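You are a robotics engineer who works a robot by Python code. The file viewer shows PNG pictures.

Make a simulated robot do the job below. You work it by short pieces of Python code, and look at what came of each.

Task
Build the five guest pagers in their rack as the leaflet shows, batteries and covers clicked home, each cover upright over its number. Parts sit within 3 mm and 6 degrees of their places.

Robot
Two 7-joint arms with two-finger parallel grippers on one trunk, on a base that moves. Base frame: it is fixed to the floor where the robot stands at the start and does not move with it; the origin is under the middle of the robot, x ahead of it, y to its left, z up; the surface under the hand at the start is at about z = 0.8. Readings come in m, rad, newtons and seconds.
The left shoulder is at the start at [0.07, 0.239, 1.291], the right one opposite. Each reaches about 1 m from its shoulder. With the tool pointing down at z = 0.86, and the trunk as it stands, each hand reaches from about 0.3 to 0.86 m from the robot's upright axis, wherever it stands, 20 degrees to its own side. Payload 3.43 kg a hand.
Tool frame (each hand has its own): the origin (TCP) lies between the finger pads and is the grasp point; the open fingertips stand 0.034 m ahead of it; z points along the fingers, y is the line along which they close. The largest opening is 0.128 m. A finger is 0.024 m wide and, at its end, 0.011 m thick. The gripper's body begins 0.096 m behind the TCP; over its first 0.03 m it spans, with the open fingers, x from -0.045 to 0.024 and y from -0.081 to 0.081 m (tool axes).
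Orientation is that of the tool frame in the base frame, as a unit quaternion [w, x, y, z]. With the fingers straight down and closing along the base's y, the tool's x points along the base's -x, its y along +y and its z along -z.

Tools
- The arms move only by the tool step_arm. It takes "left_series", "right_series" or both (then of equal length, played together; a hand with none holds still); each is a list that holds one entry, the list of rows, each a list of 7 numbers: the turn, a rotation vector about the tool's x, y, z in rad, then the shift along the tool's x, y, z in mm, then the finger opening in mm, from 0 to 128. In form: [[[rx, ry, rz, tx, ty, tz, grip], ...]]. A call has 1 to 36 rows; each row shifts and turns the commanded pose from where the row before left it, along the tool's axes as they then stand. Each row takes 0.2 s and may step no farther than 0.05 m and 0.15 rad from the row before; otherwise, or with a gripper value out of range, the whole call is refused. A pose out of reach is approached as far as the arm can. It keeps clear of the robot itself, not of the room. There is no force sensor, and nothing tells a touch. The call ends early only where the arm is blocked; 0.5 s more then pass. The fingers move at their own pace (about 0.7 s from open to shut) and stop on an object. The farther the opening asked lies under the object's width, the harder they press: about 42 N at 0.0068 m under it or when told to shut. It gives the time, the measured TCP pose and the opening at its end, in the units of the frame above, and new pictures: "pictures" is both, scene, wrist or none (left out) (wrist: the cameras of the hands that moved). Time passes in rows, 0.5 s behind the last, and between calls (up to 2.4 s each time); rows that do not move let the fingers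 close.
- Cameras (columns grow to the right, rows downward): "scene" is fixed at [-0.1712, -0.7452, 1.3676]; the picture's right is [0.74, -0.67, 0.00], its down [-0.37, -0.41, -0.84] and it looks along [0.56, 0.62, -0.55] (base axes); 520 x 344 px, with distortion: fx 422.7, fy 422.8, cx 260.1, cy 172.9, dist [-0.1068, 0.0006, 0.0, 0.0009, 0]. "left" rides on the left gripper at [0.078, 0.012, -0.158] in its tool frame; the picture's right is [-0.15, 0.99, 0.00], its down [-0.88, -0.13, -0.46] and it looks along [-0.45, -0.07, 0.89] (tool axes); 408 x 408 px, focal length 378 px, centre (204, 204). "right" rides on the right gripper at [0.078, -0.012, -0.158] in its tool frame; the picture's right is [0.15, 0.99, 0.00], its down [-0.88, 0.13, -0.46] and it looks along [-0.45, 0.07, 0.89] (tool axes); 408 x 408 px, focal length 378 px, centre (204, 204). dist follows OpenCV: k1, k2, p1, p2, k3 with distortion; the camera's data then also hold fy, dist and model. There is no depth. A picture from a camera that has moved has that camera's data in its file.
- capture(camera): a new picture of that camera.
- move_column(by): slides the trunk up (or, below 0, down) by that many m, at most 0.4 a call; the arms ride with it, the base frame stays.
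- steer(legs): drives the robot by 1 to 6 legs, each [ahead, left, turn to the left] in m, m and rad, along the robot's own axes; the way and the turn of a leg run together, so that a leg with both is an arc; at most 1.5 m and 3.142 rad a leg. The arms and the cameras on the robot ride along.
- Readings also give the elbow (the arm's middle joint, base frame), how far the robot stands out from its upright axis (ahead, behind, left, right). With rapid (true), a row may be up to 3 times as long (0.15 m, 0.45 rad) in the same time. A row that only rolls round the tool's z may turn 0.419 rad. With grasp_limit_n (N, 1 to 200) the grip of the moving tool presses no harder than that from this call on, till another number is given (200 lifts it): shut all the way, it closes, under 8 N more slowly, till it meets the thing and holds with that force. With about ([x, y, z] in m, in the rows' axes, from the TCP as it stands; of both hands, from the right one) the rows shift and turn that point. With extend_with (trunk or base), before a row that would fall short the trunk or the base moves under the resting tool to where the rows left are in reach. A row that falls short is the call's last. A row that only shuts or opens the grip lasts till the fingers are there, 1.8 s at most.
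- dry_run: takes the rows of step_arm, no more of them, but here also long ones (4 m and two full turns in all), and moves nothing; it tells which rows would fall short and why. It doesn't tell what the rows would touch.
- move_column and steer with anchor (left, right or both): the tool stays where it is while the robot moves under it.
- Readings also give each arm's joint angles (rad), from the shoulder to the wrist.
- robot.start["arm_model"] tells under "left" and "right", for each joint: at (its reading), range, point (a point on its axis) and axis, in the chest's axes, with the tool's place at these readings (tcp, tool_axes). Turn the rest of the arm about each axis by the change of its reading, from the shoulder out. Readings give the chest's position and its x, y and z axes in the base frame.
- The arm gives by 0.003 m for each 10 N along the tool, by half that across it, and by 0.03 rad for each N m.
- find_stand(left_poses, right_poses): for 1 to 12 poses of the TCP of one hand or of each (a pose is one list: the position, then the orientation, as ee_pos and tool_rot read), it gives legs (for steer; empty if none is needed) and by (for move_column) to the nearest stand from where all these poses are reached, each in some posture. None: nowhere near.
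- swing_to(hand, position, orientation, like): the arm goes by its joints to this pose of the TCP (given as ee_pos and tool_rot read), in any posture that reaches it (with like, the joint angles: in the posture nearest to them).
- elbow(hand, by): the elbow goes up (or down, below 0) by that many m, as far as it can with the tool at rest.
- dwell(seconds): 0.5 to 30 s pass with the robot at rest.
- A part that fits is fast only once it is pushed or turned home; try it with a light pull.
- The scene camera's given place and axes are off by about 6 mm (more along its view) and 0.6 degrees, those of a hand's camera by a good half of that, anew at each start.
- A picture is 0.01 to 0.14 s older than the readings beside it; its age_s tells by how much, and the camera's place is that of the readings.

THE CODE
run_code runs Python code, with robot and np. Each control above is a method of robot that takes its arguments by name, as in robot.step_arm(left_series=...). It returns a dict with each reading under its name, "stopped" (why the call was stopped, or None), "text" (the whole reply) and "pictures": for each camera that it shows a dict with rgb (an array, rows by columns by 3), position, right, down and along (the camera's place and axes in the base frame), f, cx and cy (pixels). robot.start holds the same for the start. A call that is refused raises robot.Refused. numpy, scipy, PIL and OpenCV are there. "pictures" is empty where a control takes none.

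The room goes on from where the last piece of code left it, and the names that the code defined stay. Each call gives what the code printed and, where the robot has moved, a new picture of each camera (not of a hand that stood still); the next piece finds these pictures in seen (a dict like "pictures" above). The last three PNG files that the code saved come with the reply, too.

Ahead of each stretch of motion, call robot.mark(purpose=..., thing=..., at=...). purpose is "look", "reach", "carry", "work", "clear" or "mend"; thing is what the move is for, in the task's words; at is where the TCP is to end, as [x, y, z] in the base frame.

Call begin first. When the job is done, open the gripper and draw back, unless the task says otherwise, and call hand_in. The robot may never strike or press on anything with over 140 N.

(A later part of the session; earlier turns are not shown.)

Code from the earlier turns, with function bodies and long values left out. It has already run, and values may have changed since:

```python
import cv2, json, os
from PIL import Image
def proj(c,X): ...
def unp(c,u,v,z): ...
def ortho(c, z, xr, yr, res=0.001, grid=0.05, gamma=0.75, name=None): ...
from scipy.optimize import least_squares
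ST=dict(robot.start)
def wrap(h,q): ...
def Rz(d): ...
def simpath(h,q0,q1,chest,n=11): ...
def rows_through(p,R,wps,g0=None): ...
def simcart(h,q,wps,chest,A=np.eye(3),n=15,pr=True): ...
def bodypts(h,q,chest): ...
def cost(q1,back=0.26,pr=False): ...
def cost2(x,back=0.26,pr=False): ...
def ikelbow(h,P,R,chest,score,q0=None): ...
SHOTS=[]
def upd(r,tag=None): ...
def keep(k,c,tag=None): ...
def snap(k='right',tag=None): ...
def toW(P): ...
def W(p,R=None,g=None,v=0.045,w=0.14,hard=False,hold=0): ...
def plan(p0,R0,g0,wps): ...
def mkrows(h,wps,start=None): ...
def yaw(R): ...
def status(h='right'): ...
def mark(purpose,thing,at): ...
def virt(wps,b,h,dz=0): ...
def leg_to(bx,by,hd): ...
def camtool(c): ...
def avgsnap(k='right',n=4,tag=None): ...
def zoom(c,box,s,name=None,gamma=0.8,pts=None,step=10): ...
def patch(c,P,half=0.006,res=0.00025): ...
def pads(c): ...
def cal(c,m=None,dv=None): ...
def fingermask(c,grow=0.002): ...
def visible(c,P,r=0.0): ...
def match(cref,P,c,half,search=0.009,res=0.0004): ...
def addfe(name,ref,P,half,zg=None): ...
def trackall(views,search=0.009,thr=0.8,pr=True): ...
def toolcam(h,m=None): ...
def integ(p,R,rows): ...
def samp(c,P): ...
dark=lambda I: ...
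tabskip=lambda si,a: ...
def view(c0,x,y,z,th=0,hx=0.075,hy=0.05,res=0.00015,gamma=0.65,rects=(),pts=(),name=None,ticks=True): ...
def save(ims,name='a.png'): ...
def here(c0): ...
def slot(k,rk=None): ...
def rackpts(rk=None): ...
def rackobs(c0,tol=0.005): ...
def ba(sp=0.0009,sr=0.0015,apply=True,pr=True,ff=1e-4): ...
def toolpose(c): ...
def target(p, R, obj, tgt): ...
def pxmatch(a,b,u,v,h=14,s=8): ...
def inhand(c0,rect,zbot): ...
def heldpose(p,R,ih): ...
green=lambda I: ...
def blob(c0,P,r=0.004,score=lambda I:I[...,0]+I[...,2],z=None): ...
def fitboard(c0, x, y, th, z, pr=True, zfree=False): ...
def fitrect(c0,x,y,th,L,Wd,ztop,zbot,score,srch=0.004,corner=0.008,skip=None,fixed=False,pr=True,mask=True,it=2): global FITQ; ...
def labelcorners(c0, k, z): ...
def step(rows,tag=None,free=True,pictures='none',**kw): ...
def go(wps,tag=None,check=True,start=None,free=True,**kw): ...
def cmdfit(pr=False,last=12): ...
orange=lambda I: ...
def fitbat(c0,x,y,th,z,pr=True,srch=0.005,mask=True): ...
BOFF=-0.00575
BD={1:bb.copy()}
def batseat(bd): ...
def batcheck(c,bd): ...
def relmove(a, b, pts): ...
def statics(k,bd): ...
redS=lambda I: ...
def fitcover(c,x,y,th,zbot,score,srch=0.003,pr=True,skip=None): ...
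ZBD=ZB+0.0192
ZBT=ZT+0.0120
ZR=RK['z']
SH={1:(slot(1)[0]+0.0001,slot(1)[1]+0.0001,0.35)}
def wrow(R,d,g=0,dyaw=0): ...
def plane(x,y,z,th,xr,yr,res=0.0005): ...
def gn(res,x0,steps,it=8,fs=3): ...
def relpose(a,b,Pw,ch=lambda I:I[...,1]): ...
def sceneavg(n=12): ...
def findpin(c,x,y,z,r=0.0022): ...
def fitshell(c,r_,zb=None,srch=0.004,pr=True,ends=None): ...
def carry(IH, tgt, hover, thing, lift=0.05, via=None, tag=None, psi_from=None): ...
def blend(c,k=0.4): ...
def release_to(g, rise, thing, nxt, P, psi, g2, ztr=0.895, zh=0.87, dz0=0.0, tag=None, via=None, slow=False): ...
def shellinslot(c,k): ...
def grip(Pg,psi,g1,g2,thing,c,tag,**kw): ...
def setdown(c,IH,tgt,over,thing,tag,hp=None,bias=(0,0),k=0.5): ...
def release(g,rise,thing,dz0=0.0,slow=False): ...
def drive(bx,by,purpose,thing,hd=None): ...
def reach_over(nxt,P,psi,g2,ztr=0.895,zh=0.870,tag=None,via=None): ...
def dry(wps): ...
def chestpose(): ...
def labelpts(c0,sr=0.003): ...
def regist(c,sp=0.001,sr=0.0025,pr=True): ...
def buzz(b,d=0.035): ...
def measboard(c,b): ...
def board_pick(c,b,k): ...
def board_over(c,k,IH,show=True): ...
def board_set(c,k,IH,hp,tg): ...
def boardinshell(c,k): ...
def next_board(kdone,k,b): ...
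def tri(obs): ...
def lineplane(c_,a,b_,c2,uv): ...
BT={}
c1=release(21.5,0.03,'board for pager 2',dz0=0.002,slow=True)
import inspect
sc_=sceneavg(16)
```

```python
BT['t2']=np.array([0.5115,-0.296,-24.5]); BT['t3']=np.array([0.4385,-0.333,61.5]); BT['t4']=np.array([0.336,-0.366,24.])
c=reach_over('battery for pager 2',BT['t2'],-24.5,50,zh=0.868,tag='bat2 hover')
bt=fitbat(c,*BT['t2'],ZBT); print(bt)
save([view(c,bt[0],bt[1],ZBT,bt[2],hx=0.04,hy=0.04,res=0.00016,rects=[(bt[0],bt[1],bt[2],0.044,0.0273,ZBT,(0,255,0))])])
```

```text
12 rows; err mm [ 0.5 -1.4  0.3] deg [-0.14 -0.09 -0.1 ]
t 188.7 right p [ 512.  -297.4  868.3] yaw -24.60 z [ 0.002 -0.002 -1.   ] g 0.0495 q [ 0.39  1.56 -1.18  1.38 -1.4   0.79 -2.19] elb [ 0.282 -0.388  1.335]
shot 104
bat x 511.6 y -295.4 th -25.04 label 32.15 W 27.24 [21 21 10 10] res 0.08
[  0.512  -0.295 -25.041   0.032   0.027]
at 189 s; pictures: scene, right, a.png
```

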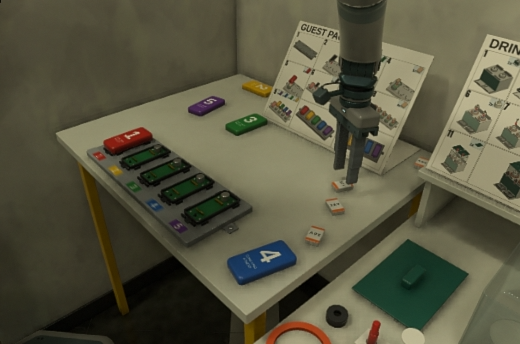

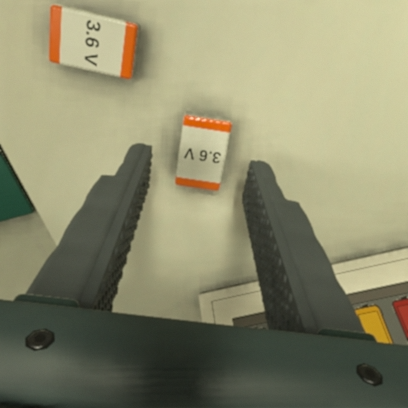

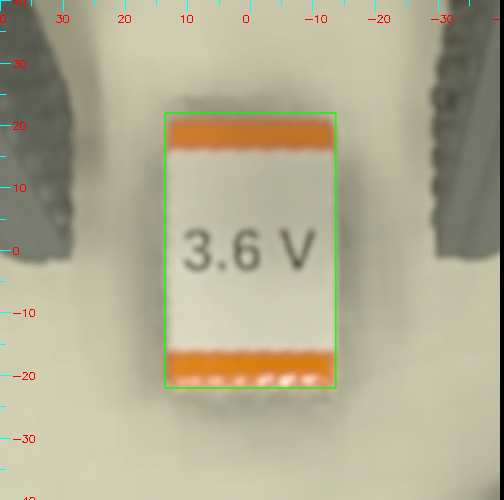

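```python
b3=fitbat(c,*BT['t3'],ZBT); BT['t3']=b3[:3]
print('leaflet corner',unp(cal(c),200,295,0.803))
def bat_pick(bt,psi,k,c):
    c=grip(np.array([bt[0],bt[1],0.8396]),psi,44,38,'battery for pager %d'%k,c,'bat%d grip'%k,grasp_limit_n=20)
    b=fitbat(c,bt[0],bt[1],psi,ZBT); IH=inhand(c,b,ZBT); print(IH,ST['right_grip_width']); return c,IH
c,IH=bat_pick(bt,bt[2],2,c)
assert 0.024<ST['right_grip_width']<0.029
cg=c
S=batseat(BD[2])
c=carry(IH,(S[0],S[1],S[2],-0.3),0.011,'battery for pager 2',lift=0.04,tag='bat2 over')
bd,sp=fitboard(c,*BD[2][:3],ZBD); print(batseat(bd), heldpose(*here(c),IH))
print(pxmatch(cg,c,200,190,12,5))
```

```text
bat x 438.0 y -332.9 th 61.79 label 32.01 W 27.33 [21 21 10 10] res 0.08
leaflet corner [ 0.619 -0.328  0.803]
6 rows; err mm [-0.4  1.8  0.9] deg [-0.16 -0.2   0.22]
t 191.2 right p [ 511.2 -293.6  840.5] yaw -24.82 z [ 0.003 -0.003 -1.   ] g 0.027 q [ 0.37  1.5  -1.19  1.33 -1.41  0.76 -2.19] elb [ 0.286 -0.384  1.316]
shot 105 [ 511.543 -294.164  840.165]
bat x 512.0 y -294.4 th -24.14 label 32.35 W 27.46 [21 21  9  9] res 0.09
{'o': array([-0.   , -0.   ,  0.029]), 'dth': np.float64(0.7134946761157721)} 0.027
15 rows; err mm [1.  0.5 0.8] deg [0.34 0.11 0.21]
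t 194.7 right p [229.   97.1 872.8] yaw -0.80 z [-0.002  0.006 -1.   ] g 0.027 q [ 0.63  0.98 -1.23  2.2  -2.24  1.48 -1.2 ] elb [ 0.323 -0.226  1.163]
shot 106 feats 0 label pts 44 [1, 2] dv [-0.8 -0.8  0.1  0.   0.3 -1.8] rms 0.24 tool [227.9  96.5 873.2]
board x 233.6 y 96.9 th -0.64 W 44.22 padspace 32.56 paddy 0.15
(np.float64(0.22787982727021633), np.float64(0.09691637220298345), np.float64(0.8321116890518907), np.float64(-0.6415567274582483)) (np.float64(0.2282105749021223), np.float64(0.09671484705923275), np.float64(0.8443151172781058), np.float64(-0.2121582991368266))
[-0.03 -0.35  0.89]
at 195 s; pictures: scene, right
```

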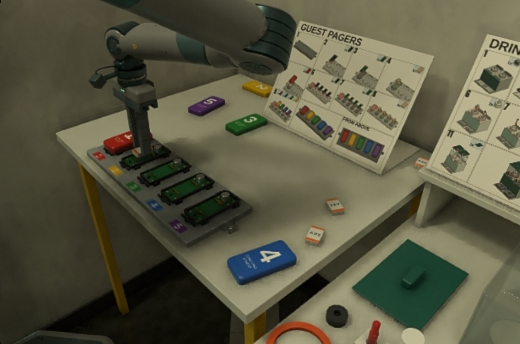

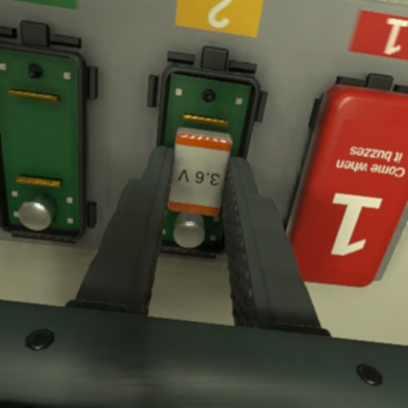

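```python
S=batseat(bd); b=fitbat(c,*heldpose(*here(c),IH)[:2],-0.2,heldpose(*here(c),IH)[2])
save([view(c,bd[0],bd[1],ZBD,0,hx=0.065,hy=0.04,res=0.00016,rects=[(bd[0],bd[1],bd[2],0.1,0.0415,ZBD,(255,0,255)),(S[0],S[1],S[3],0.044,0.0273,ZBD,(0,255,255))])])
print(BOFF)
```

```text
bat x 228.1 y 97.1 th 0.61 label 32.24 W 29.05 [21 21  5 10] res 0.12
-0.00575
at 195 s; pictures: a.png
```

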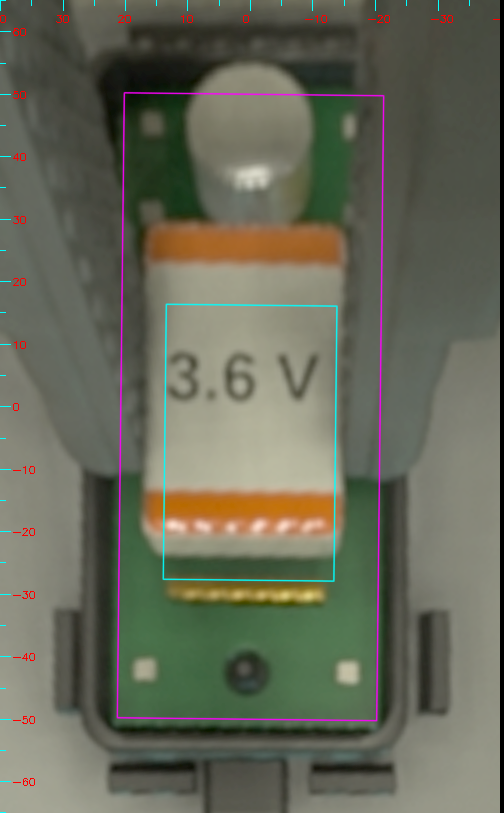

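```python
S=batseat(bd); c2=setdown(c,IH,S,0.002,'battery for pager 2','bat2 down')
bd2,sp=fitboard(c2,*bd[:3],ZBD); _=batcheck(c2,bd2); print(pxmatch(c,c2,200,185,10,5))
save([view(c2,bd2[0],bd2[1],ZBD+0.004,0,hx=0.065,hy=0.04,res=0.00016)])
```

```text
seen off [ 0.33 -0.2  14.2 ] move [ -0.49   0.13 -13.74] -0.43
5 rows; err mm [-0.   1.2  2.7] deg [-0.12 -0.23  0.09]
t 196.0 right p [227.5  97.9 861.7] yaw -1.26 z [ 0.004 -0.002 -1.   ] g 0.027 q [ 0.62  0.96 -1.23  2.17 -2.26  1.48 -1.19] elb [ 0.317 -0.226  1.149]
shot 107 feats 0 label pts 45 [1, 2, 3] dv [-1.  -0.5 -0.  -0.3  0.2 -1.3] rms 0.23 tool [227.   97.2 862.2]
now off [-0.37  0.21  1.19] -0.05 cmd z below reading 3.2
board x 233.6 y 96.5 th -1.06 W 44.13 padspace 32.48 paddy 0.12
board x 233.6 y 96.5 th -1.09 W 44.13 padspace 32.47 paddy 0.11
bat x 227.9 y 97.5 th 0.11 label 32.49 W 29.23 [21 21  5  9] res 0.11
board z 820.7 bat top z 832.3 offset in board frame [0.02 0.91] dth 1.20
[-0.02  0.02  1.  ]
at 196 s; pictures: scene, right, a.png
```

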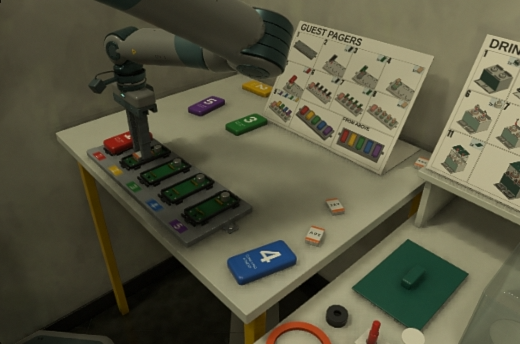

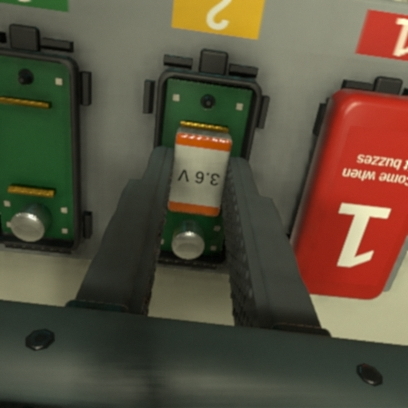

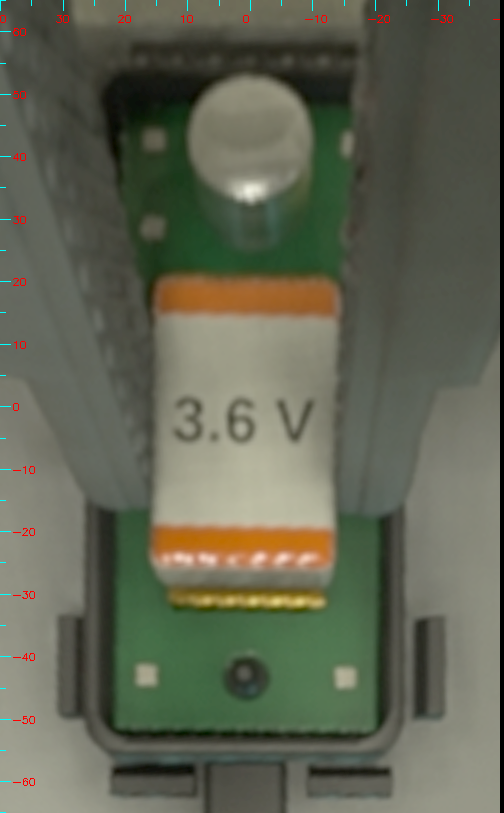

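```python
def bat_press(c2,bd,k,extra=None):
    pc,Rc=cmdfit(); pr=np.array(ST['right_ee_pos']); have=(pr[2]-pc[2])*1000; extra=10.3-have if extra is None else extra
    th='battery for pager %d'%k
    mark('work',th,pr-[0,0,0.001])
    step([wrow(Rc,[0,0,-extra/2])]*2,'bat%d press'%k,False); c3=avgsnap(tag='bat%d press'%k); regist(c3); p3=np.array(ST['right_ee_pos'])
    print('pressed: reading',(p3*1000).round(1),'rel',relmove(c2,c3,list(rackpts().values())))
    return c3
def padpx(a,b,bd):
    out=[]
    for sy in(1,-1):
        u,v=proj(cal(a),np.array([bd[0],bd[1],ZBD])+Rz(bd[2])@[-0.0423,sy*0.0162,0]); out.append(pxmatch(a,b,int(round(u)),int(round(v)),4,8))
    return out
def bat_pull(c3,bd,k,up=2.5):
    pc,Rc=cmdfit(); pr=np.array(ST['right_ee_pos']); d=(pr[2]-pc[2])*1000+up
    mark('work','battery for pager %d'%k,pr+[0,0,up/1000])
    step([wrow(Rc,[0,0,d*0.6]),wrow(Rc,[0,0,d*0.4])],'bat%d pull'%k,False); c4=avgsnap(tag='bat%d pull'%k); regist(c4)
    print('pulled: reading',(np.array(ST['right_ee_pos'])*1000).round(1),'pads px',padpx(c3,c4,bd))
    u,v=proj(cal(c3),np.array([bd[0]-0.063,bd[1],ZR+0.002])); print('rack/tab px',pxmatch(c3,c4,int(u),int(v),10,8))
    return c4
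c3=bat_press(c2,bd2,2); print(padpx(c2,c3,bd2),pxmatch(c2,c3,200,185,10,5))
c4=bat_pull(c3,bd2,2)
save([c3['rgb'][20:280,130:290].repeat(3,0).repeat(3,1),c4['rgb'][20:280,130:290].repeat(3,0).repeat(3,1)])
```

```text
shot 108 feats 0 label pts 47 [1, 2, 3] dv [-1.   0.1 -0.5 -0.  -0.  -1.5] rms 0.24 tool [226.6  96.9 861.4]
pressed: reading [227.5  97.  862. ] rel (array([-0.15,  0.07, -2.77]), array([ -4.7, -30.8,  -3.5]), 20, 1.45)
[array([0.83, 1.06, 0.99]), array([0.67, 1.  , 0.97])] [-0.02  0.98  0.99]
shot 109 feats 0 label pts 42 [1, 2] dv [-0.5 -1.   0.1  0.   0.2 -1.7] rms 0.25 tool [227.9  96.9 864.1]
pulled: reading [227.7  98.4 864.3] pads px [array([0.03, 0.09, 0.99]), array([-0.04, -0.03,  1.  ])]
rack/tab px [ 0.35 -2.3   0.98]
at 198 s; pictures: scene, a.png
```

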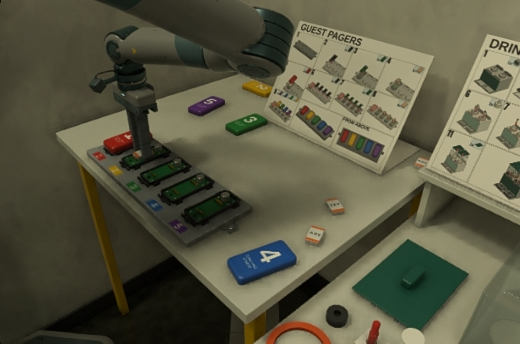

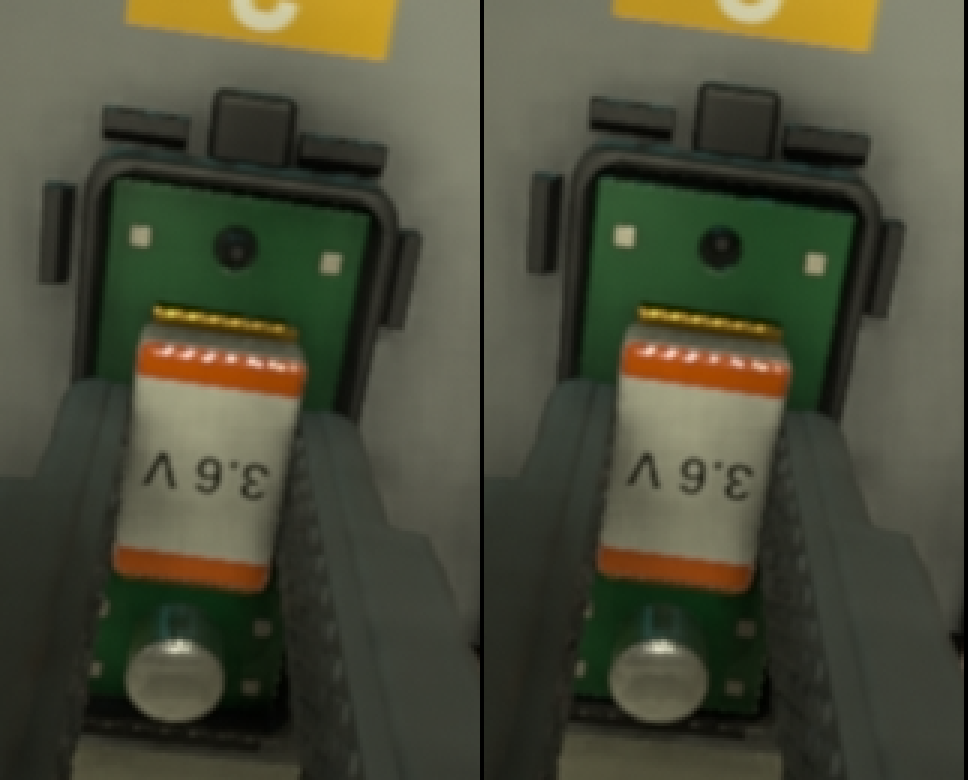

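```python
def bat_leave(c4,k,dxy=(0,0),dn=3.8,dyaw=0):
    p,R=cmdfit(); P=p+[dxy[0]/1000,dxy[1]/1000,-dn/1000]; R2=Rz(dyaw)@R
    mark('clear','battery for pager %d'%k,P+[0,0,0.025])
    go([W(P,R2,hard=True,hold=1),W(P,g=35,hard=True),W(P+[0,0,0.008],g=35.5,v=0.008,hard=True),W(P+[0,0,0.025],g=44,v=0.018,hard=True)],start=(p,R),tag='bat%d left'%k)
    c1=avgsnap(tag='bat%d left'%k); regist(c1); return c1
def batlook(c1,k):
    bd,b=batcheck(c1,BD[k]); S=slot(k); flip=abs(yaw(here(c1)[1]))>90
    print('board off slot',((bd[:2]-S[:2])*1000).round(2),round(bd[2],2)); BD[k]=bd
    try:
        far=[blob(c1,np.array([bd[0],bd[1],ZBD])+Rz(bd[2])@[0.0305,sy*0.0162,0],0.0036)[0] for sy in(1,-1)]; print('far pads',((Rz(-bd[2])@((far[0]+far[1])/2-[bd[0],bd[1],ZBD]))[:2]*1000).round(2))
    except Exception as e: print(e)
    save([view(c1,S[0],S[1],ZBD,0,hx=0.07,hy=0.04,res=0.00016)])
c1=bat_leave(c4,2,(-0.3,-1.0),dyaw=0.6); batlook(c1,2)
print(dry([((0.3,0,0.895),-20),((0.438,-0.333,0.895),-118.2),((0.438,-0.333,0.84),-118.2)])[:600])
print(dry([((0.3,0,0.895),20),((0.438,-0.333,0.895),61.8),((0.438,-0.333,0.84),61.8)])[:900])
```

```text
5 rows; err mm [-0.   0.7 -0.9] deg [ 0.17  0.03 -0.12]
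t 199.5 right p [227.4  96.5 884.8] yaw -0.92 z [ 0.  0. -1.] g 0.044 q [ 0.65  0.98 -1.22  2.22 -2.22  1.51 -1.19] elb [ 0.322 -0.224  1.165]
shot 110 feats 0 label pts 50 [1, 2, 3] dv [-0.4 -0.2  0.1  0.   0.2 -1.3] rms 0.33 tool [227.5  96.2 885.3]
board x 234.4 y 95.4 th -0.20 W 43.92 padspace 32.49 paddy 0.14
bat x 228.4 y 95.2 th -0.93 label 32.46 W 30.00 [21 21 10 10] res 0.09
board z 820.8 bat top z 832.2 offset in board frame [-0.19 -0.22] dth -0.73
board off slot [ 1.32 -1.02] -0.2
far pads [30.63 -0.35]
every row is in reach
right hand would fall short: row 2, 3 (row 2: joint 7 at its end (1 is at the shoulder); short by 0.089 m and 0.175 rad; another posture of the arm reaches the last pose; with extend_with the robot looks for a place from which the rows are in reach)
at 200 s; pictures: scene, right, a.png
```

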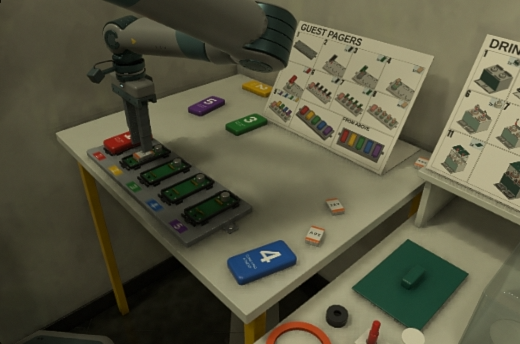

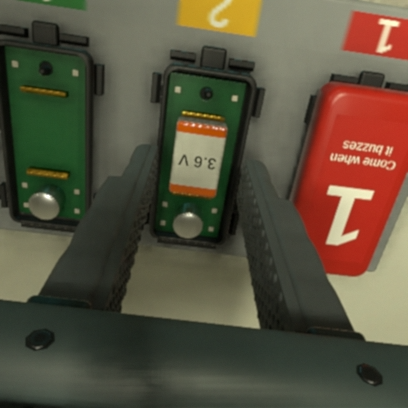

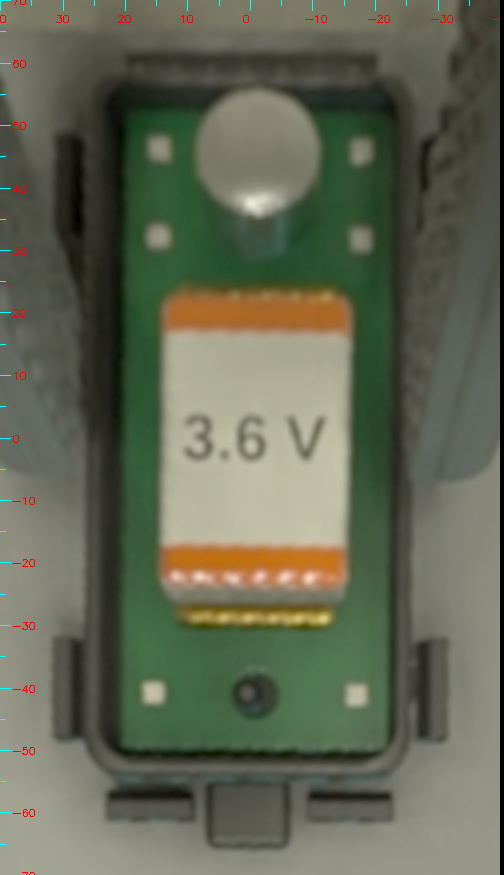

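```python
c=reach_over('battery for pager 3',BT['t3'],-118.2,50,zh=0.868,tag='bat3 hover')
bt=fitbat(c,*BT['t3'][:2],-118.2,ZBT); print(bt)
save([view(c,bt[0],bt[1],ZBT,bt[2],hx=0.04,hy=0.04,res=0.00016,rects=[(bt[0],bt[1],bt[2],0.044,0.0273,ZBT,(0,255,0))])])
```

```text
16 rows; err mm [ 0.1 -0.1 -0.1] deg [-0.31  0.08  0.21]
t 203.3 right p [ 438.1 -333.   867.9] yaw -117.99 z [-0.001 -0.005 -1.   ] g 0.0503 q [ 0.25  1.69 -1.28  1.59 -1.38  0.55 -0.49] elb [ 0.267 -0.403  1.391]
shot 111
bat x 437.7 y -333.6 th -118.36 label 32.18 W 27.45 [19 21 10 10] res 0.08
[   0.438   -0.334 -118.357    0.032    0.027]
at 203 s; pictures: scene, right, a.png
```

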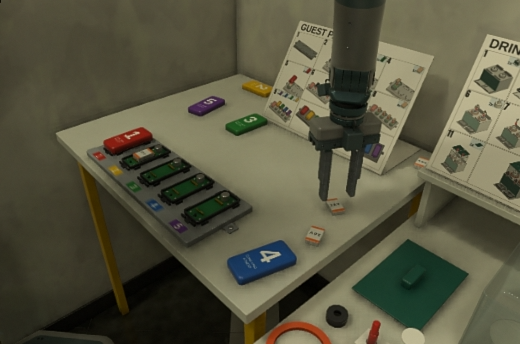

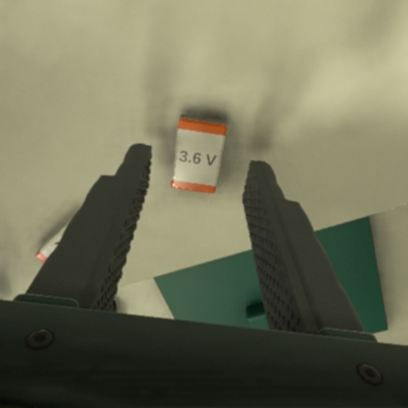

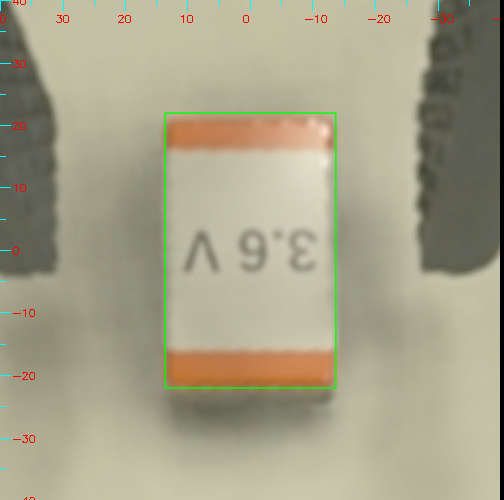

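```python
for i,s in enumerate(SHOTS[:60]):
    print(i,s['cam'],s.get('tag'),(s['tp']*1000).round() if s['cam']!='scene' else '',round(yaw(s['tR'])) if s['cam']!='scene' else '')
```

```text
0 scene start  
1 right start [ 464. -240. 1079.] 0
2 left start [ 640.  331. 1020.] 0
3 scene back  
4 left back [ 398.  267. 1101.] 0
5 right back [ 222. -304. 1157.] 0
6 left leaf [338. 134. 970.] 0
7 left floor [-159.  210.  659.] 0
8 scene stand  
9 right stand [ 244.  174. 1158.] 44
10 right stand [ 244.  174. 1158.] 44
11 right C hover [565. 169. 907.] -2
12 right C hover [565. 169. 907.] -2
13 right C grip [571. 176. 842.] -2
14 right C grip [571. 176. 842.] -2
15 right C re [571. 174. 850.] -2
16 right C re [571. 174. 850.] -2
17 right C grip [541. 164. 838.] -3
18 right C grip [541. 164. 838.] -3
19 right s1 hover [233. 188. 872.] 0
20 right s1 hover [233. 188. 872.] 0
21 right s1 set [231. 186. 855.] 1
22 right s1 set [231. 186. 855.] 1
23 right s1 set2 [231. 185. 855.] 0
24 right s1 set2 [231. 185. 855.] 0
25 right s1 set3 [231. 186. 852.] 0
26 right s1 left [232. 184. 880.] 0
27 right s1 left [232. 184. 880.] 0
28 right b1 hover [410. -19. 873.] -23
29 right b1 hover [410. -19. 873.] -23
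30 right b1 grip [410. -16. 837.] -24
31 right b1 grip [410. -16. 837.] -24
32 right b1 grip [410. -16. 837.] -24
33 right b1 over [268. 184. 869.] 0
34 right b1 over [268. 184. 869.] 0
35 right b1 set [265. 187. 856.] 0
36 right b1 set [265. 187. 856.] 0
37 right b1 open [265. 187. 855.] 0
38 right b1 left [266. 185. 883.] 0
39 right t1 hover [ 577. -135.  868.] -13
40 right t1 grip [ 574. -138.  840.] -15
41 right t1 over [227. 187. 872.] 1
42 right t1 set [227. 186. 862.] 1
43 right t1 press [227. 186. 862.] 1
44 right t1 press [227. 186. 862.] 1
45 right t1 pull [228. 187. 864.] 1
46 right t1 left [226. 187. 886.] 1
47 right red hover [402. 227. 878.] -58
48 right red grip [404. 226. 837.] -58
49 right red over [235. 186. 877.] -180
50 right red set [235. 188. 864.] -180
51 right red lift [234. 185. 865.] -180
52 right red set [233. 186. 863.] -180
53 right red press [235. 186. 861.] -180
54 right red press [235. 186. 861.] -180
55 right red press [232. 188. 860.] -180
56 right red press [232. 188. 860.] -180
57 right red pull [234. 185. 864.] -180
58 right red back [234. 186. 860.] -180
59 right red left [234. 185. 894.] -180
at 203 s; pictures: none, as the robot has not moved
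```

```python
a=view(SHOTS[46],0.233,0.187,ZBD,0,hx=0.06,hy=0.035,res=0.0002)
b=cv2.resize(SHOTS[6]['rgb'],None,fx=2.5,fy=2.5,interpolation=cv2.INTER_CUBIC)
Image.fromarray(a).save('a.png'); Image.fromarray(b).save('b.png')
```

```text
at 203 s; pictures: a.png, b.png
```

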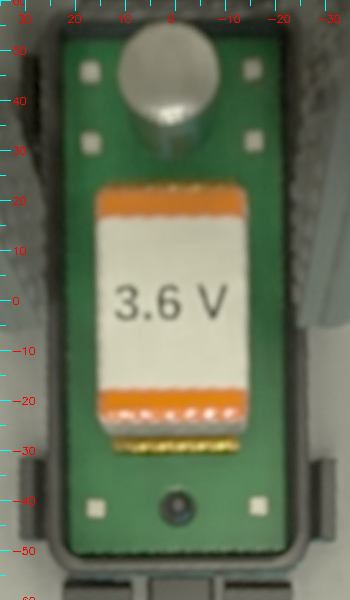

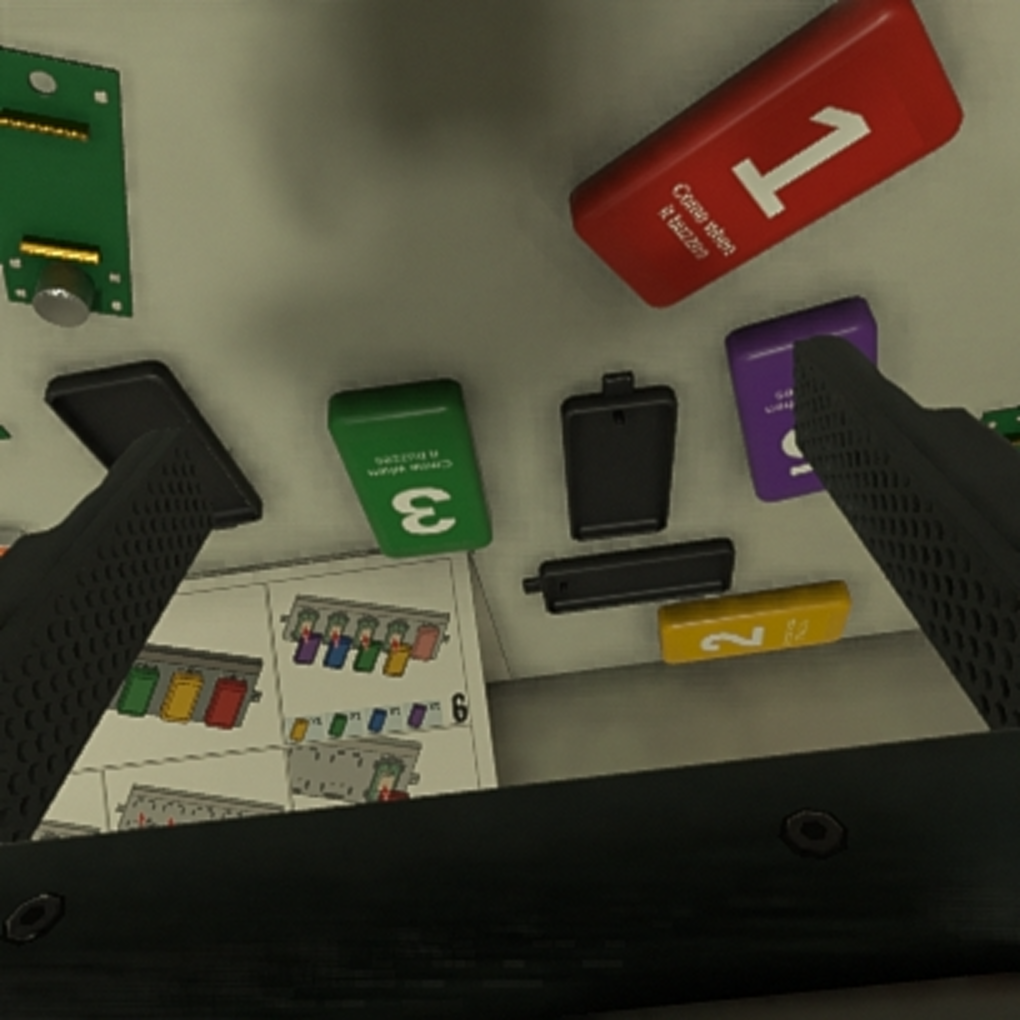

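```python
c,IH=bat_pick(bt,bt[2],3,c)
assert 0.024<ST['right_grip_width']<0.029
cg=c
S=batseat(BD[3])
c=carry(IH,(S[0],S[1],S[2],-180.3),0.011,'battery for pager 3',lift=0.04,tag='bat3 over')
print(S, heldpose(*here(c),IH)); print(pxmatch(cg,c,200,190,12,5))
bd=BD[3]
save([view(c,bd[0],bd[1],ZBD,0,hx=0.075,hy=0.04,res=0.00016,rects=[(bd[0],bd[1],bd[2],0.1,0.0415,ZBD,(255,0,255)),(S[0],S[1],S[3],0.044,0.0273,ZBD,(0,255,255))])])
```

```text
6 rows; err mm [-0.7 -0.1  0.9] deg [0.3  0.18 0.21]
t 205.4 right p [ 437.  -333.7  840.5] yaw -118.15 z [-0.003  0.005 -1.   ] g 0.0273 q [ 0.23  1.64 -1.29  1.53 -1.37  0.52 -0.52] elb [ 0.272 -0.402  1.366]
shot 112 [ 437.426 -333.869  840.459]
bat x 437.3 y -333.6 th -118.60 label 32.13 W 27.34 [21 21 10  5] res 0.07
{'o': array([ 0.   , -0.   ,  0.029]), 'dth': np.float64(-0.3899777962238318)} 0.0273
13 rows; err mm [1.5 1.5 0. ] deg [ 0.23 -0.11  0.14]
t 208.6 right p [228.    9.  872.3] yaw -179.77 z [ 0.002  0.004 -1.   ] g 0.027 q [ 0.42  1.17 -1.12  2.29 -2.3   1.37  1.87] elb [ 0.297 -0.314  1.199]
shot 113 feats 1 label pts 71 [2, 3, 4] dv [ -1.6  -0.8   1.1   3.6 -14.5  -3.6] rms 2.17 tool [226.3   8.  873.9]
(np.float64(0.2265502314000928), np.float64(0.007626502947524339), np.float64(0.8321116890518907), np.float64(-0.26336449917329274)) (np.float64(0.22673632063745985), np.float64(0.008331795079493245), np.float64(0.8447321068799503), np.float64(179.58595331269387))
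[-0.05  0.17  0.96]
at 209 s; pictures: scene, right, a.png
```

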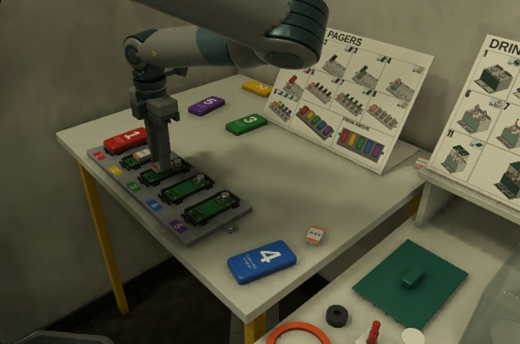

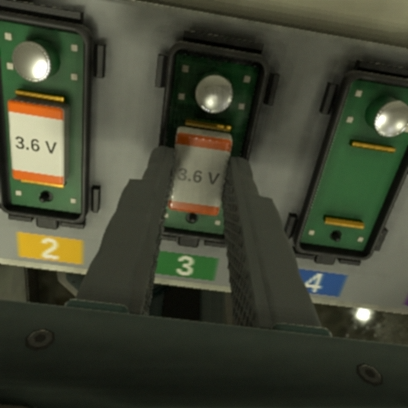

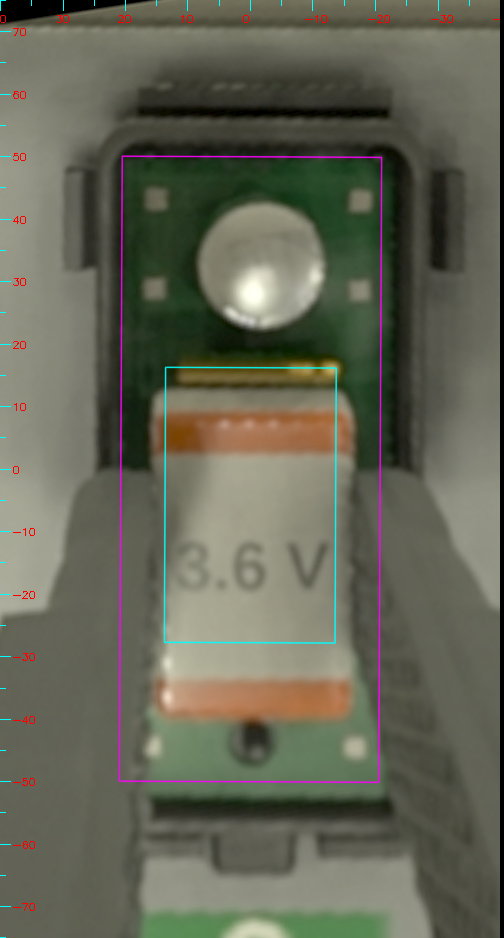

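```python
c['dv']=None; c['fm']=None
PADX=[-0.0423,0.0305,0.0445]
def padfit(c,bd,use=(0,1,2),z=ZBD,pr=True):
    x,y,th=bd[:3]; t=cal(c); fm=fingermask(c,0.0008)
    for it in range(2):
        M=[];Q=[]
        for i in use:
            for sy in(1,-1):
                m=np.array([PADX[i],sy*0.0162,0]); P=np.array([x,y,z])+Rz(th)@m; u,v=proj(t,P)
                if not(3<u<404 and 3<v<404) or fm[int(v),int(u)]: continue
                M.append(m[:2]); Q.append(blob(c,P,0.0036)[0][:2])
        M=np.array(M);Q=np.array(Q)
        s=least_squares(lambda p:((M@Rz(p[2])[:2,:2].T*p[3]+p[:2]-Q)*1000).ravel(),[x,y,th,1],x_scale=[.001,.001,1,.01],loss='soft_l1',f_scale=0.2); x,y,th,k=s.x
    if pr: print('pads n',len(M),'x %.2f y %.2f th %.2f scale %.4f'%(x*1e3,y*1e3,th,k),'res',s.fun.round(2))
    return np.array([x,y,th,0.1,0.0415]),k
print('check on shot 110'); padfit(SHOTS[110],BD[2]); print(BD[2]*1000)
bd,k_=padfit(c,BD[3],use=(1,2)); bd_,_=padfit(c,BD[3]); print(BD[3]*1000)
hp=heldpose(*here(c),IH); print(np.array(hp)*1000,np.array(batseat(bd))*1000)
b=fitbat(c,hp[0],hp[1],hp[3],hp[2])
```

```text
check on shot 110
pads n 6 x 234.48 y 95.24 th -0.62 scale 1.0015 res [-0.02  0.03  0.08  0.05 -0.07  0.05  0.1  -0.09 -0.12  0.11  0.02 -0.19]
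[ 234.374   95.375 -197.379  100.      41.5  ]
pads n 4 x 231.59 y 7.48 th -0.36 scale 1.0052 res [ 0.11 -0.    0.1  -0.03 -0.09  0.09 -0.12 -0.05]
pads n 5 x 231.55 y 7.46 th -0.33 scale 1.0061 res [ 0.01  0.01  0.07  0.01  0.1  -0.06 -0.08  0.11 -0.11 -0.07]
[ 232.3      7.6   -263.364  100.      41.5  ]
[    227.892       9.043     843.615 -180207.071] [ 225.843    7.52   832.112 -362.226]
bat x 227.8 y 9.4 th -180.51 label 32.18 W 29.81 [21 21 10  5] res 0.09
at 209 s; pictures: none, as the robot has not moved
```

```python
bd,k_=padfit(c,BD[3],z=ZBD+0.0008); S=batseat(bd)
_reg=regist
def regist(c,**k):
    _reg(c,**k)
    if abs(yaw(c['tR']))>90 or np.abs(c['dv'][3:]).max()>0.006: c['dv']=None; c['fm']=None
c2=setdown(c,IH,(S[0],S[1],S[2],S[3]-180),0.002,'battery for pager 3','bat3 down')
bd2,k_=padfit(c2,bd,z=ZBD+0.0008); hp=heldpose(*here(c2),IH); print(np.array(hp[:3])*1000,np.array(batseat(bd2)[:3])*1000,pxmatch(c,c2,200,185,10,5))
save([view(c2,bd2[0],bd2[1],ZBD+0.004,0,hx=0.065,hy=0.04,res=0.00016)])
```

```text
pads n 5 x 231.84 y 7.50 th -0.33 scale 1.0020 res [ 0.01  0.01  0.09 -0.    0.1  -0.05 -0.09  0.11 -0.11 -0.06]
seen off [ 1.81  1.5  13.5 ] move [ -1.32  -0.89 -13.27] -0.13
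5 rows; err mm [-1.4 -0.9  3.8] deg [ 0.23 -0.23  0.29]
t 209.9 right p [224.6   6.4 863.1] yaw -179.66 z [ 0.004  0.004 -1.   ] g 0.027 q [ 0.4   1.16 -1.12  2.28 -2.33  1.35  1.87] elb [ 0.295 -0.311  1.194]
shot 114 feats 1 label pts 73 [2, 3, 4] dv [ -0.8  -0.4   0.7   2.4 -19.   -3.3] rms 2.08 tool [224.1   6.1 864. ]
now off [-1.05 -0.79  2.04] 0.2 cmd z below reading 4.1
pads n 5 x 230.25 y 7.33 th -0.15 scale 1.0052 res [ 0.02  0.04 -0.08  0.11  0.1  -0.09 -0.04 -0.03 -0.   -0.03]
[225.039   6.751 834.15 ] [224.504   7.342 832.112] [0.01 0.07 1.  ]
at 210 s; pictures: scene, right, a.png
```

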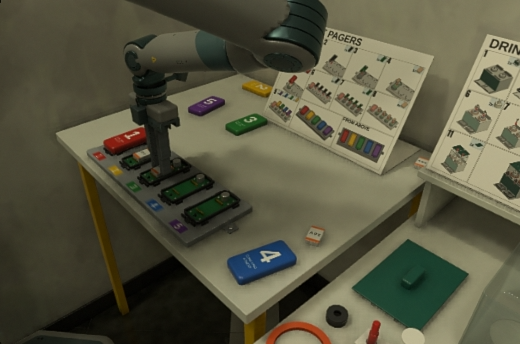

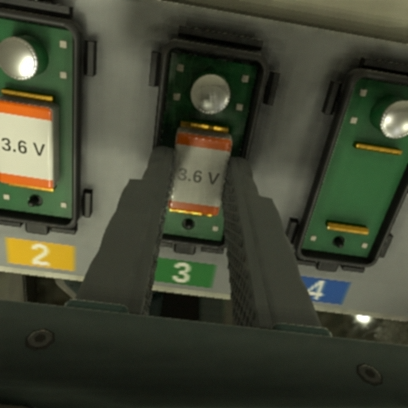

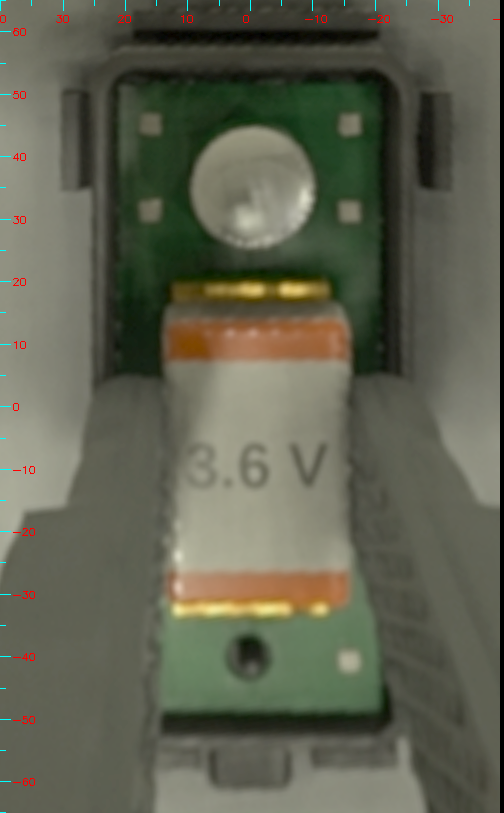

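```python
def padpx(a,b,bd):
    out=[]; px_=0.0305 if abs(yaw(a['tR']))>90 else -0.0423
    for sy in(1,-1):
        u,v=proj(cal(a),np.array([bd[0],bd[1],ZBD])+Rz(bd[2])@[px_,sy*0.0162,0]); out.append(pxmatch(a,b,int(round(u)),int(round(v)),4,8))
    return out
for cc in (c,c2):
    for k in (2,4): padfit(cc,BD[k],z=ZBD+0.0008)
print(BD[2][:2]*1000,BD[4][:2]*1000)
c3=bat_press(c2,bd2,3); print(padpx(c2,c3,bd2),pxmatch(c2,c3,200,185,10,5))
c4=bat_pull(c3,bd2,3); print('label 2 px',pxmatch(c3,c4,42,254,12,8))
save([c3['rgb'][20:280,130:290].repeat(3,0).repeat(3,1),c4['rgb'][20:280,130:290].repeat(3,0).repeat(3,1)])
```

```text
pads n 6 x 233.32 y 96.30 th -0.48 scale 1.0004 res [ 0.01  0.1   0.04 -0.08  0.01  0.04  0.08 -0.09 -0.06  0.04 -0.08 -0.01]
pads n 4 x 233.71 y -84.82 th -0.26 scale 1.0010 res [ 0.02  0.08 -0.   -0.08  0.05  0.04 -0.08 -0.03]
pads n 4 x 232.15 y 96.60 th -0.41 scale 1.0046 res [-0.01  0.12  0.04 -0.12  0.07  0.01 -0.11 -0.01]
pads n 4 x 232.71 y -85.39 th -0.21 scale 1.0060 res [-0.05  0.02  0.04 -0.    0.11 -0.04 -0.09  0.02]
[234.374  95.375] [234.716 -82.741]
shot 115 feats 1 label pts 72 [2, 3, 4] dv [ -1.3  -0.3   1.7   2.7 -15.8  -3.7] rms 2.19 tool [224.2   6.4 863. ]
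pressed: reading [225.6   7.1 861.2] rel (array([ 0.02,  0.72, -0.61]), array([ 5. , -7.3,  1.7]), 18, 1.4)
[array([1.24, 0.96, 0.94]), array([1.53, 0.84, 0.94])] [-0.02  0.27  0.99]
shot 116 feats 1 label pts 64 [2, 3, 4] dv [ -0.9   0.2   1.8   4.1 -14.7  -3.2] rms 2.29 tool [224.7   5.2 864.4]
pulled: reading [225.4   5.4 862.7] pads px [array([-0.2 ,  0.26,  0.99]), array([-0.06,  0.31,  0.98])]
rack/tab px [-2.2  -1.74  0.97]
label 2 px [-1.31 -1.28  0.98]
at 211 s; pictures: scene, a.png
```

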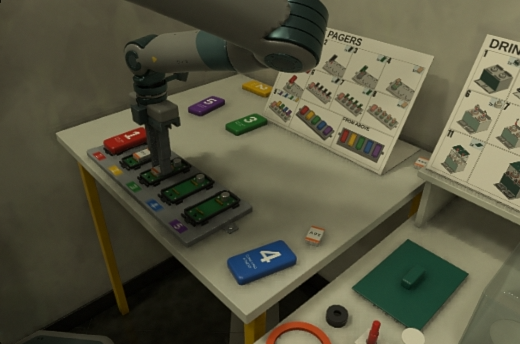

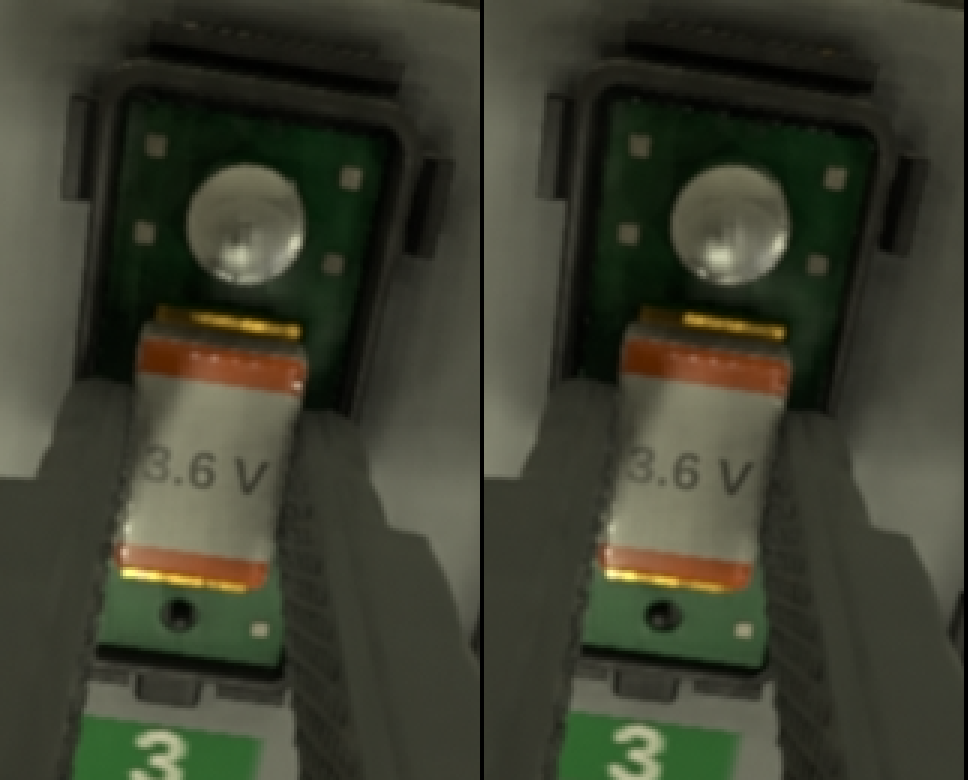

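```python
for cc in (c2,c3,c4):
    r=[]
    for k,b_ in ((2,BD[2]),(3,bd2),(4,BD[4])):
        b,kk=padfit(cc,b_,z=ZBD+0.0008,pr=False); t=cal(cc); zz=t['position'][2]-(t['position'][2]-ZBD-0.0008)/kk
        b,kk=padfit(cc,b,z=zz,pr=False); r.append([b[0]*1e3,b[1]*1e3,zz*1e3,b[2]])
    r=np.array(r); print(r.round(2).tolist(),'board3 - mean(2,4)',(r[1]-(r[0]+r[2])/2).round(2))
print((BD[3][:2]-(BD[2][:2]+BD[4][:2])/2)*1000, (slot(3)[:2]-(BD[2][:2]+BD[4][:2])/2)*1000)
```

```text
[[232.46, 96.23, 821.81, -0.4], [230.63, 7.37, 821.94, -0.16], [233.11, -84.79, 822.07, -0.21]] board3 - mean(2,4) [-2.16  1.65  0.    0.15]
[[233.08, 95.91, 820.61, -0.46], [231.19, 7.01, 820.74, -0.16], [233.62, -85.09, 820.64, -0.23]] board3 - mean(2,4) [-2.16  1.6   0.12  0.18]
[[232.88, 95.23, 820.58, -0.47], [231.11, 5.07, 822.67, -0.22], [233.18, -85.76, 820.5, -0.3]] board3 - mean(2,4) [-1.92  0.34  2.13  0.17]
[-2.245  1.283] [-1.664  0.032]
at 211 s; pictures: none, as the robot has not moved
```

```python
c1=bat_leave(c4,3,(0.3,0.5),dn=3.6)
def boards3(cc,ks):
    r=[]
    for k in ks:
        b,kk=padfit(cc,BD[k],z=ZBD+0.0008,pr=False); t=cal(cc); zz=t['position'][2]-(t['position'][2]-ZBD-0.0008)/kk
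        b,kk=padfit(cc,b,z=zz,pr=True); r.append([b[0]*1e3,b[1]*1e3,zz*1e3,b[2]])
    return np.array(r)
r=boards3(c1,(2,3,4)); print(r.round(2),(r[1]-(r[0]+r[2])/2).round(2))
save([view(c1,*slot(3)[:2],ZBD,0,hx=0.07,hy=0.04,res=0.00016)])
print(dry([((0.336,-0.366,0.895),-156),((0.336,-0.366,0.84),-156),((0.336,-0.366,0.88),-156),((0.28,-0.22,0.895),-78),((0.229,-0.083,0.895),0),((0.229,-0.083,0.85),0)])[:600])
```

```text
5 rows; err mm [-1.1 -1.3  1.4] deg [-0.06  0.36  0.09]
t 213.2 right p [224.7   6.2 886.6] yaw -179.89 z [-0.006 -0.002 -1.   ] g 0.0441 q [ 0.42  1.18 -1.09  2.32 -2.27  1.4   1.87] elb [ 0.3   -0.311  1.204]
shot 117 feats 1 label pts 72 [2, 3, 5] dv [ -0.4  -0.5   0.8   3.5 -16.   -2.8] rms 2.13 tool [224.2   5.7 887.5]
pads n 6 x 231.99 y 95.81 th -0.56 scale 0.9999 res [-0.05  0.07  0.08 -0.02  0.08 -0.    0.08 -0.1  -0.14  0.09 -0.07 -0.03]
pads n 6 x 230.48 y 6.29 th -0.24 scale 1.0000 res [ 0.04  0.12  0.05 -0.08 -0.    0.1   0.03 -0.05 -0.18  0.05  0.02 -0.16]
pads n 5 x 232.40 y -84.99 th -0.20 scale 1.0000 res [ 0.1  -0.03  0.13  0.15 -0.69 -1.82 -0.    0.09 -0.    0.02]
[[231.99  95.81 821.28  -0.56]
 [230.48   6.29 821.37  -0.24]
 [232.4  -84.99 821.67  -0.2 ]] [-1.71  0.88 -0.1   0.14]
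every row is in reach
at 213 s; pictures: scene, right, a.png
```

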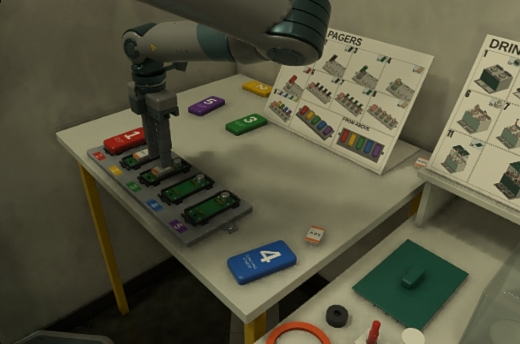

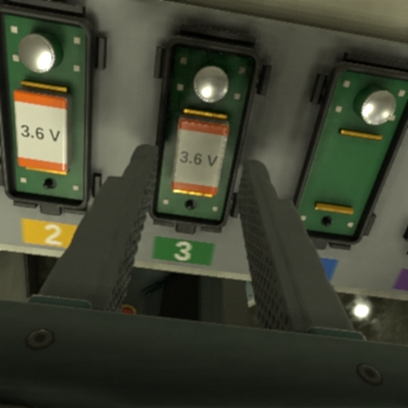

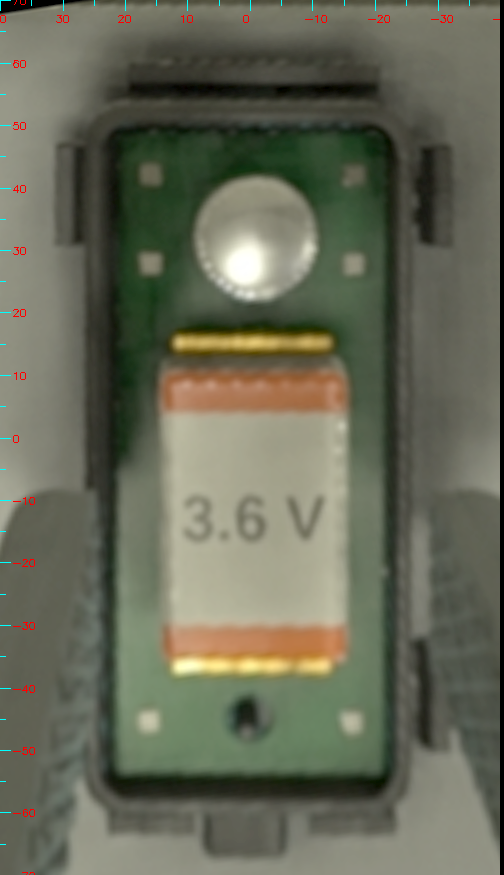

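```python
BD[3]=np.r_[(BD[2][:2]+BD[4][:2])/2+[-0.00171,0.00088],-0.24,0.1,0.0415]
c=reach_over('battery for pager 4',BT['t4'],-156,50,zh=0.868,tag='bat4 hover')
bt=fitbat(c,*BT['t4'][:2],-156,ZBT); print(bt)
save([view(c,bt[0],bt[1],ZBT,bt[2],hx=0.04,hy=0.04,res=0.00016,rects=[(bt[0],bt[1],bt[2],0.044,0.0273,ZBT,(0,255,0))])])
```

```text
11 rows; err mm [-0.3  0.2 -0.8] deg [-0.02 -0.47 -0.1 ]
t 216.8 right p [ 335.7 -365.8  867.2] yaw -156.10 z [ 0.008 -0.    -1.   ] g 0.0502 q [-0.1   1.82 -1.29  1.84 -1.7   0.17  0.56] elb [ 0.277 -0.391  1.439]
shot 118
bat x 336.6 y -365.0 th -156.19 label 32.09 W 27.46 [21 21 10 10] res 0.09
[   0.337   -0.365 -156.189    0.032    0.027]
at 217 s; pictures: scene, right, a.png
```

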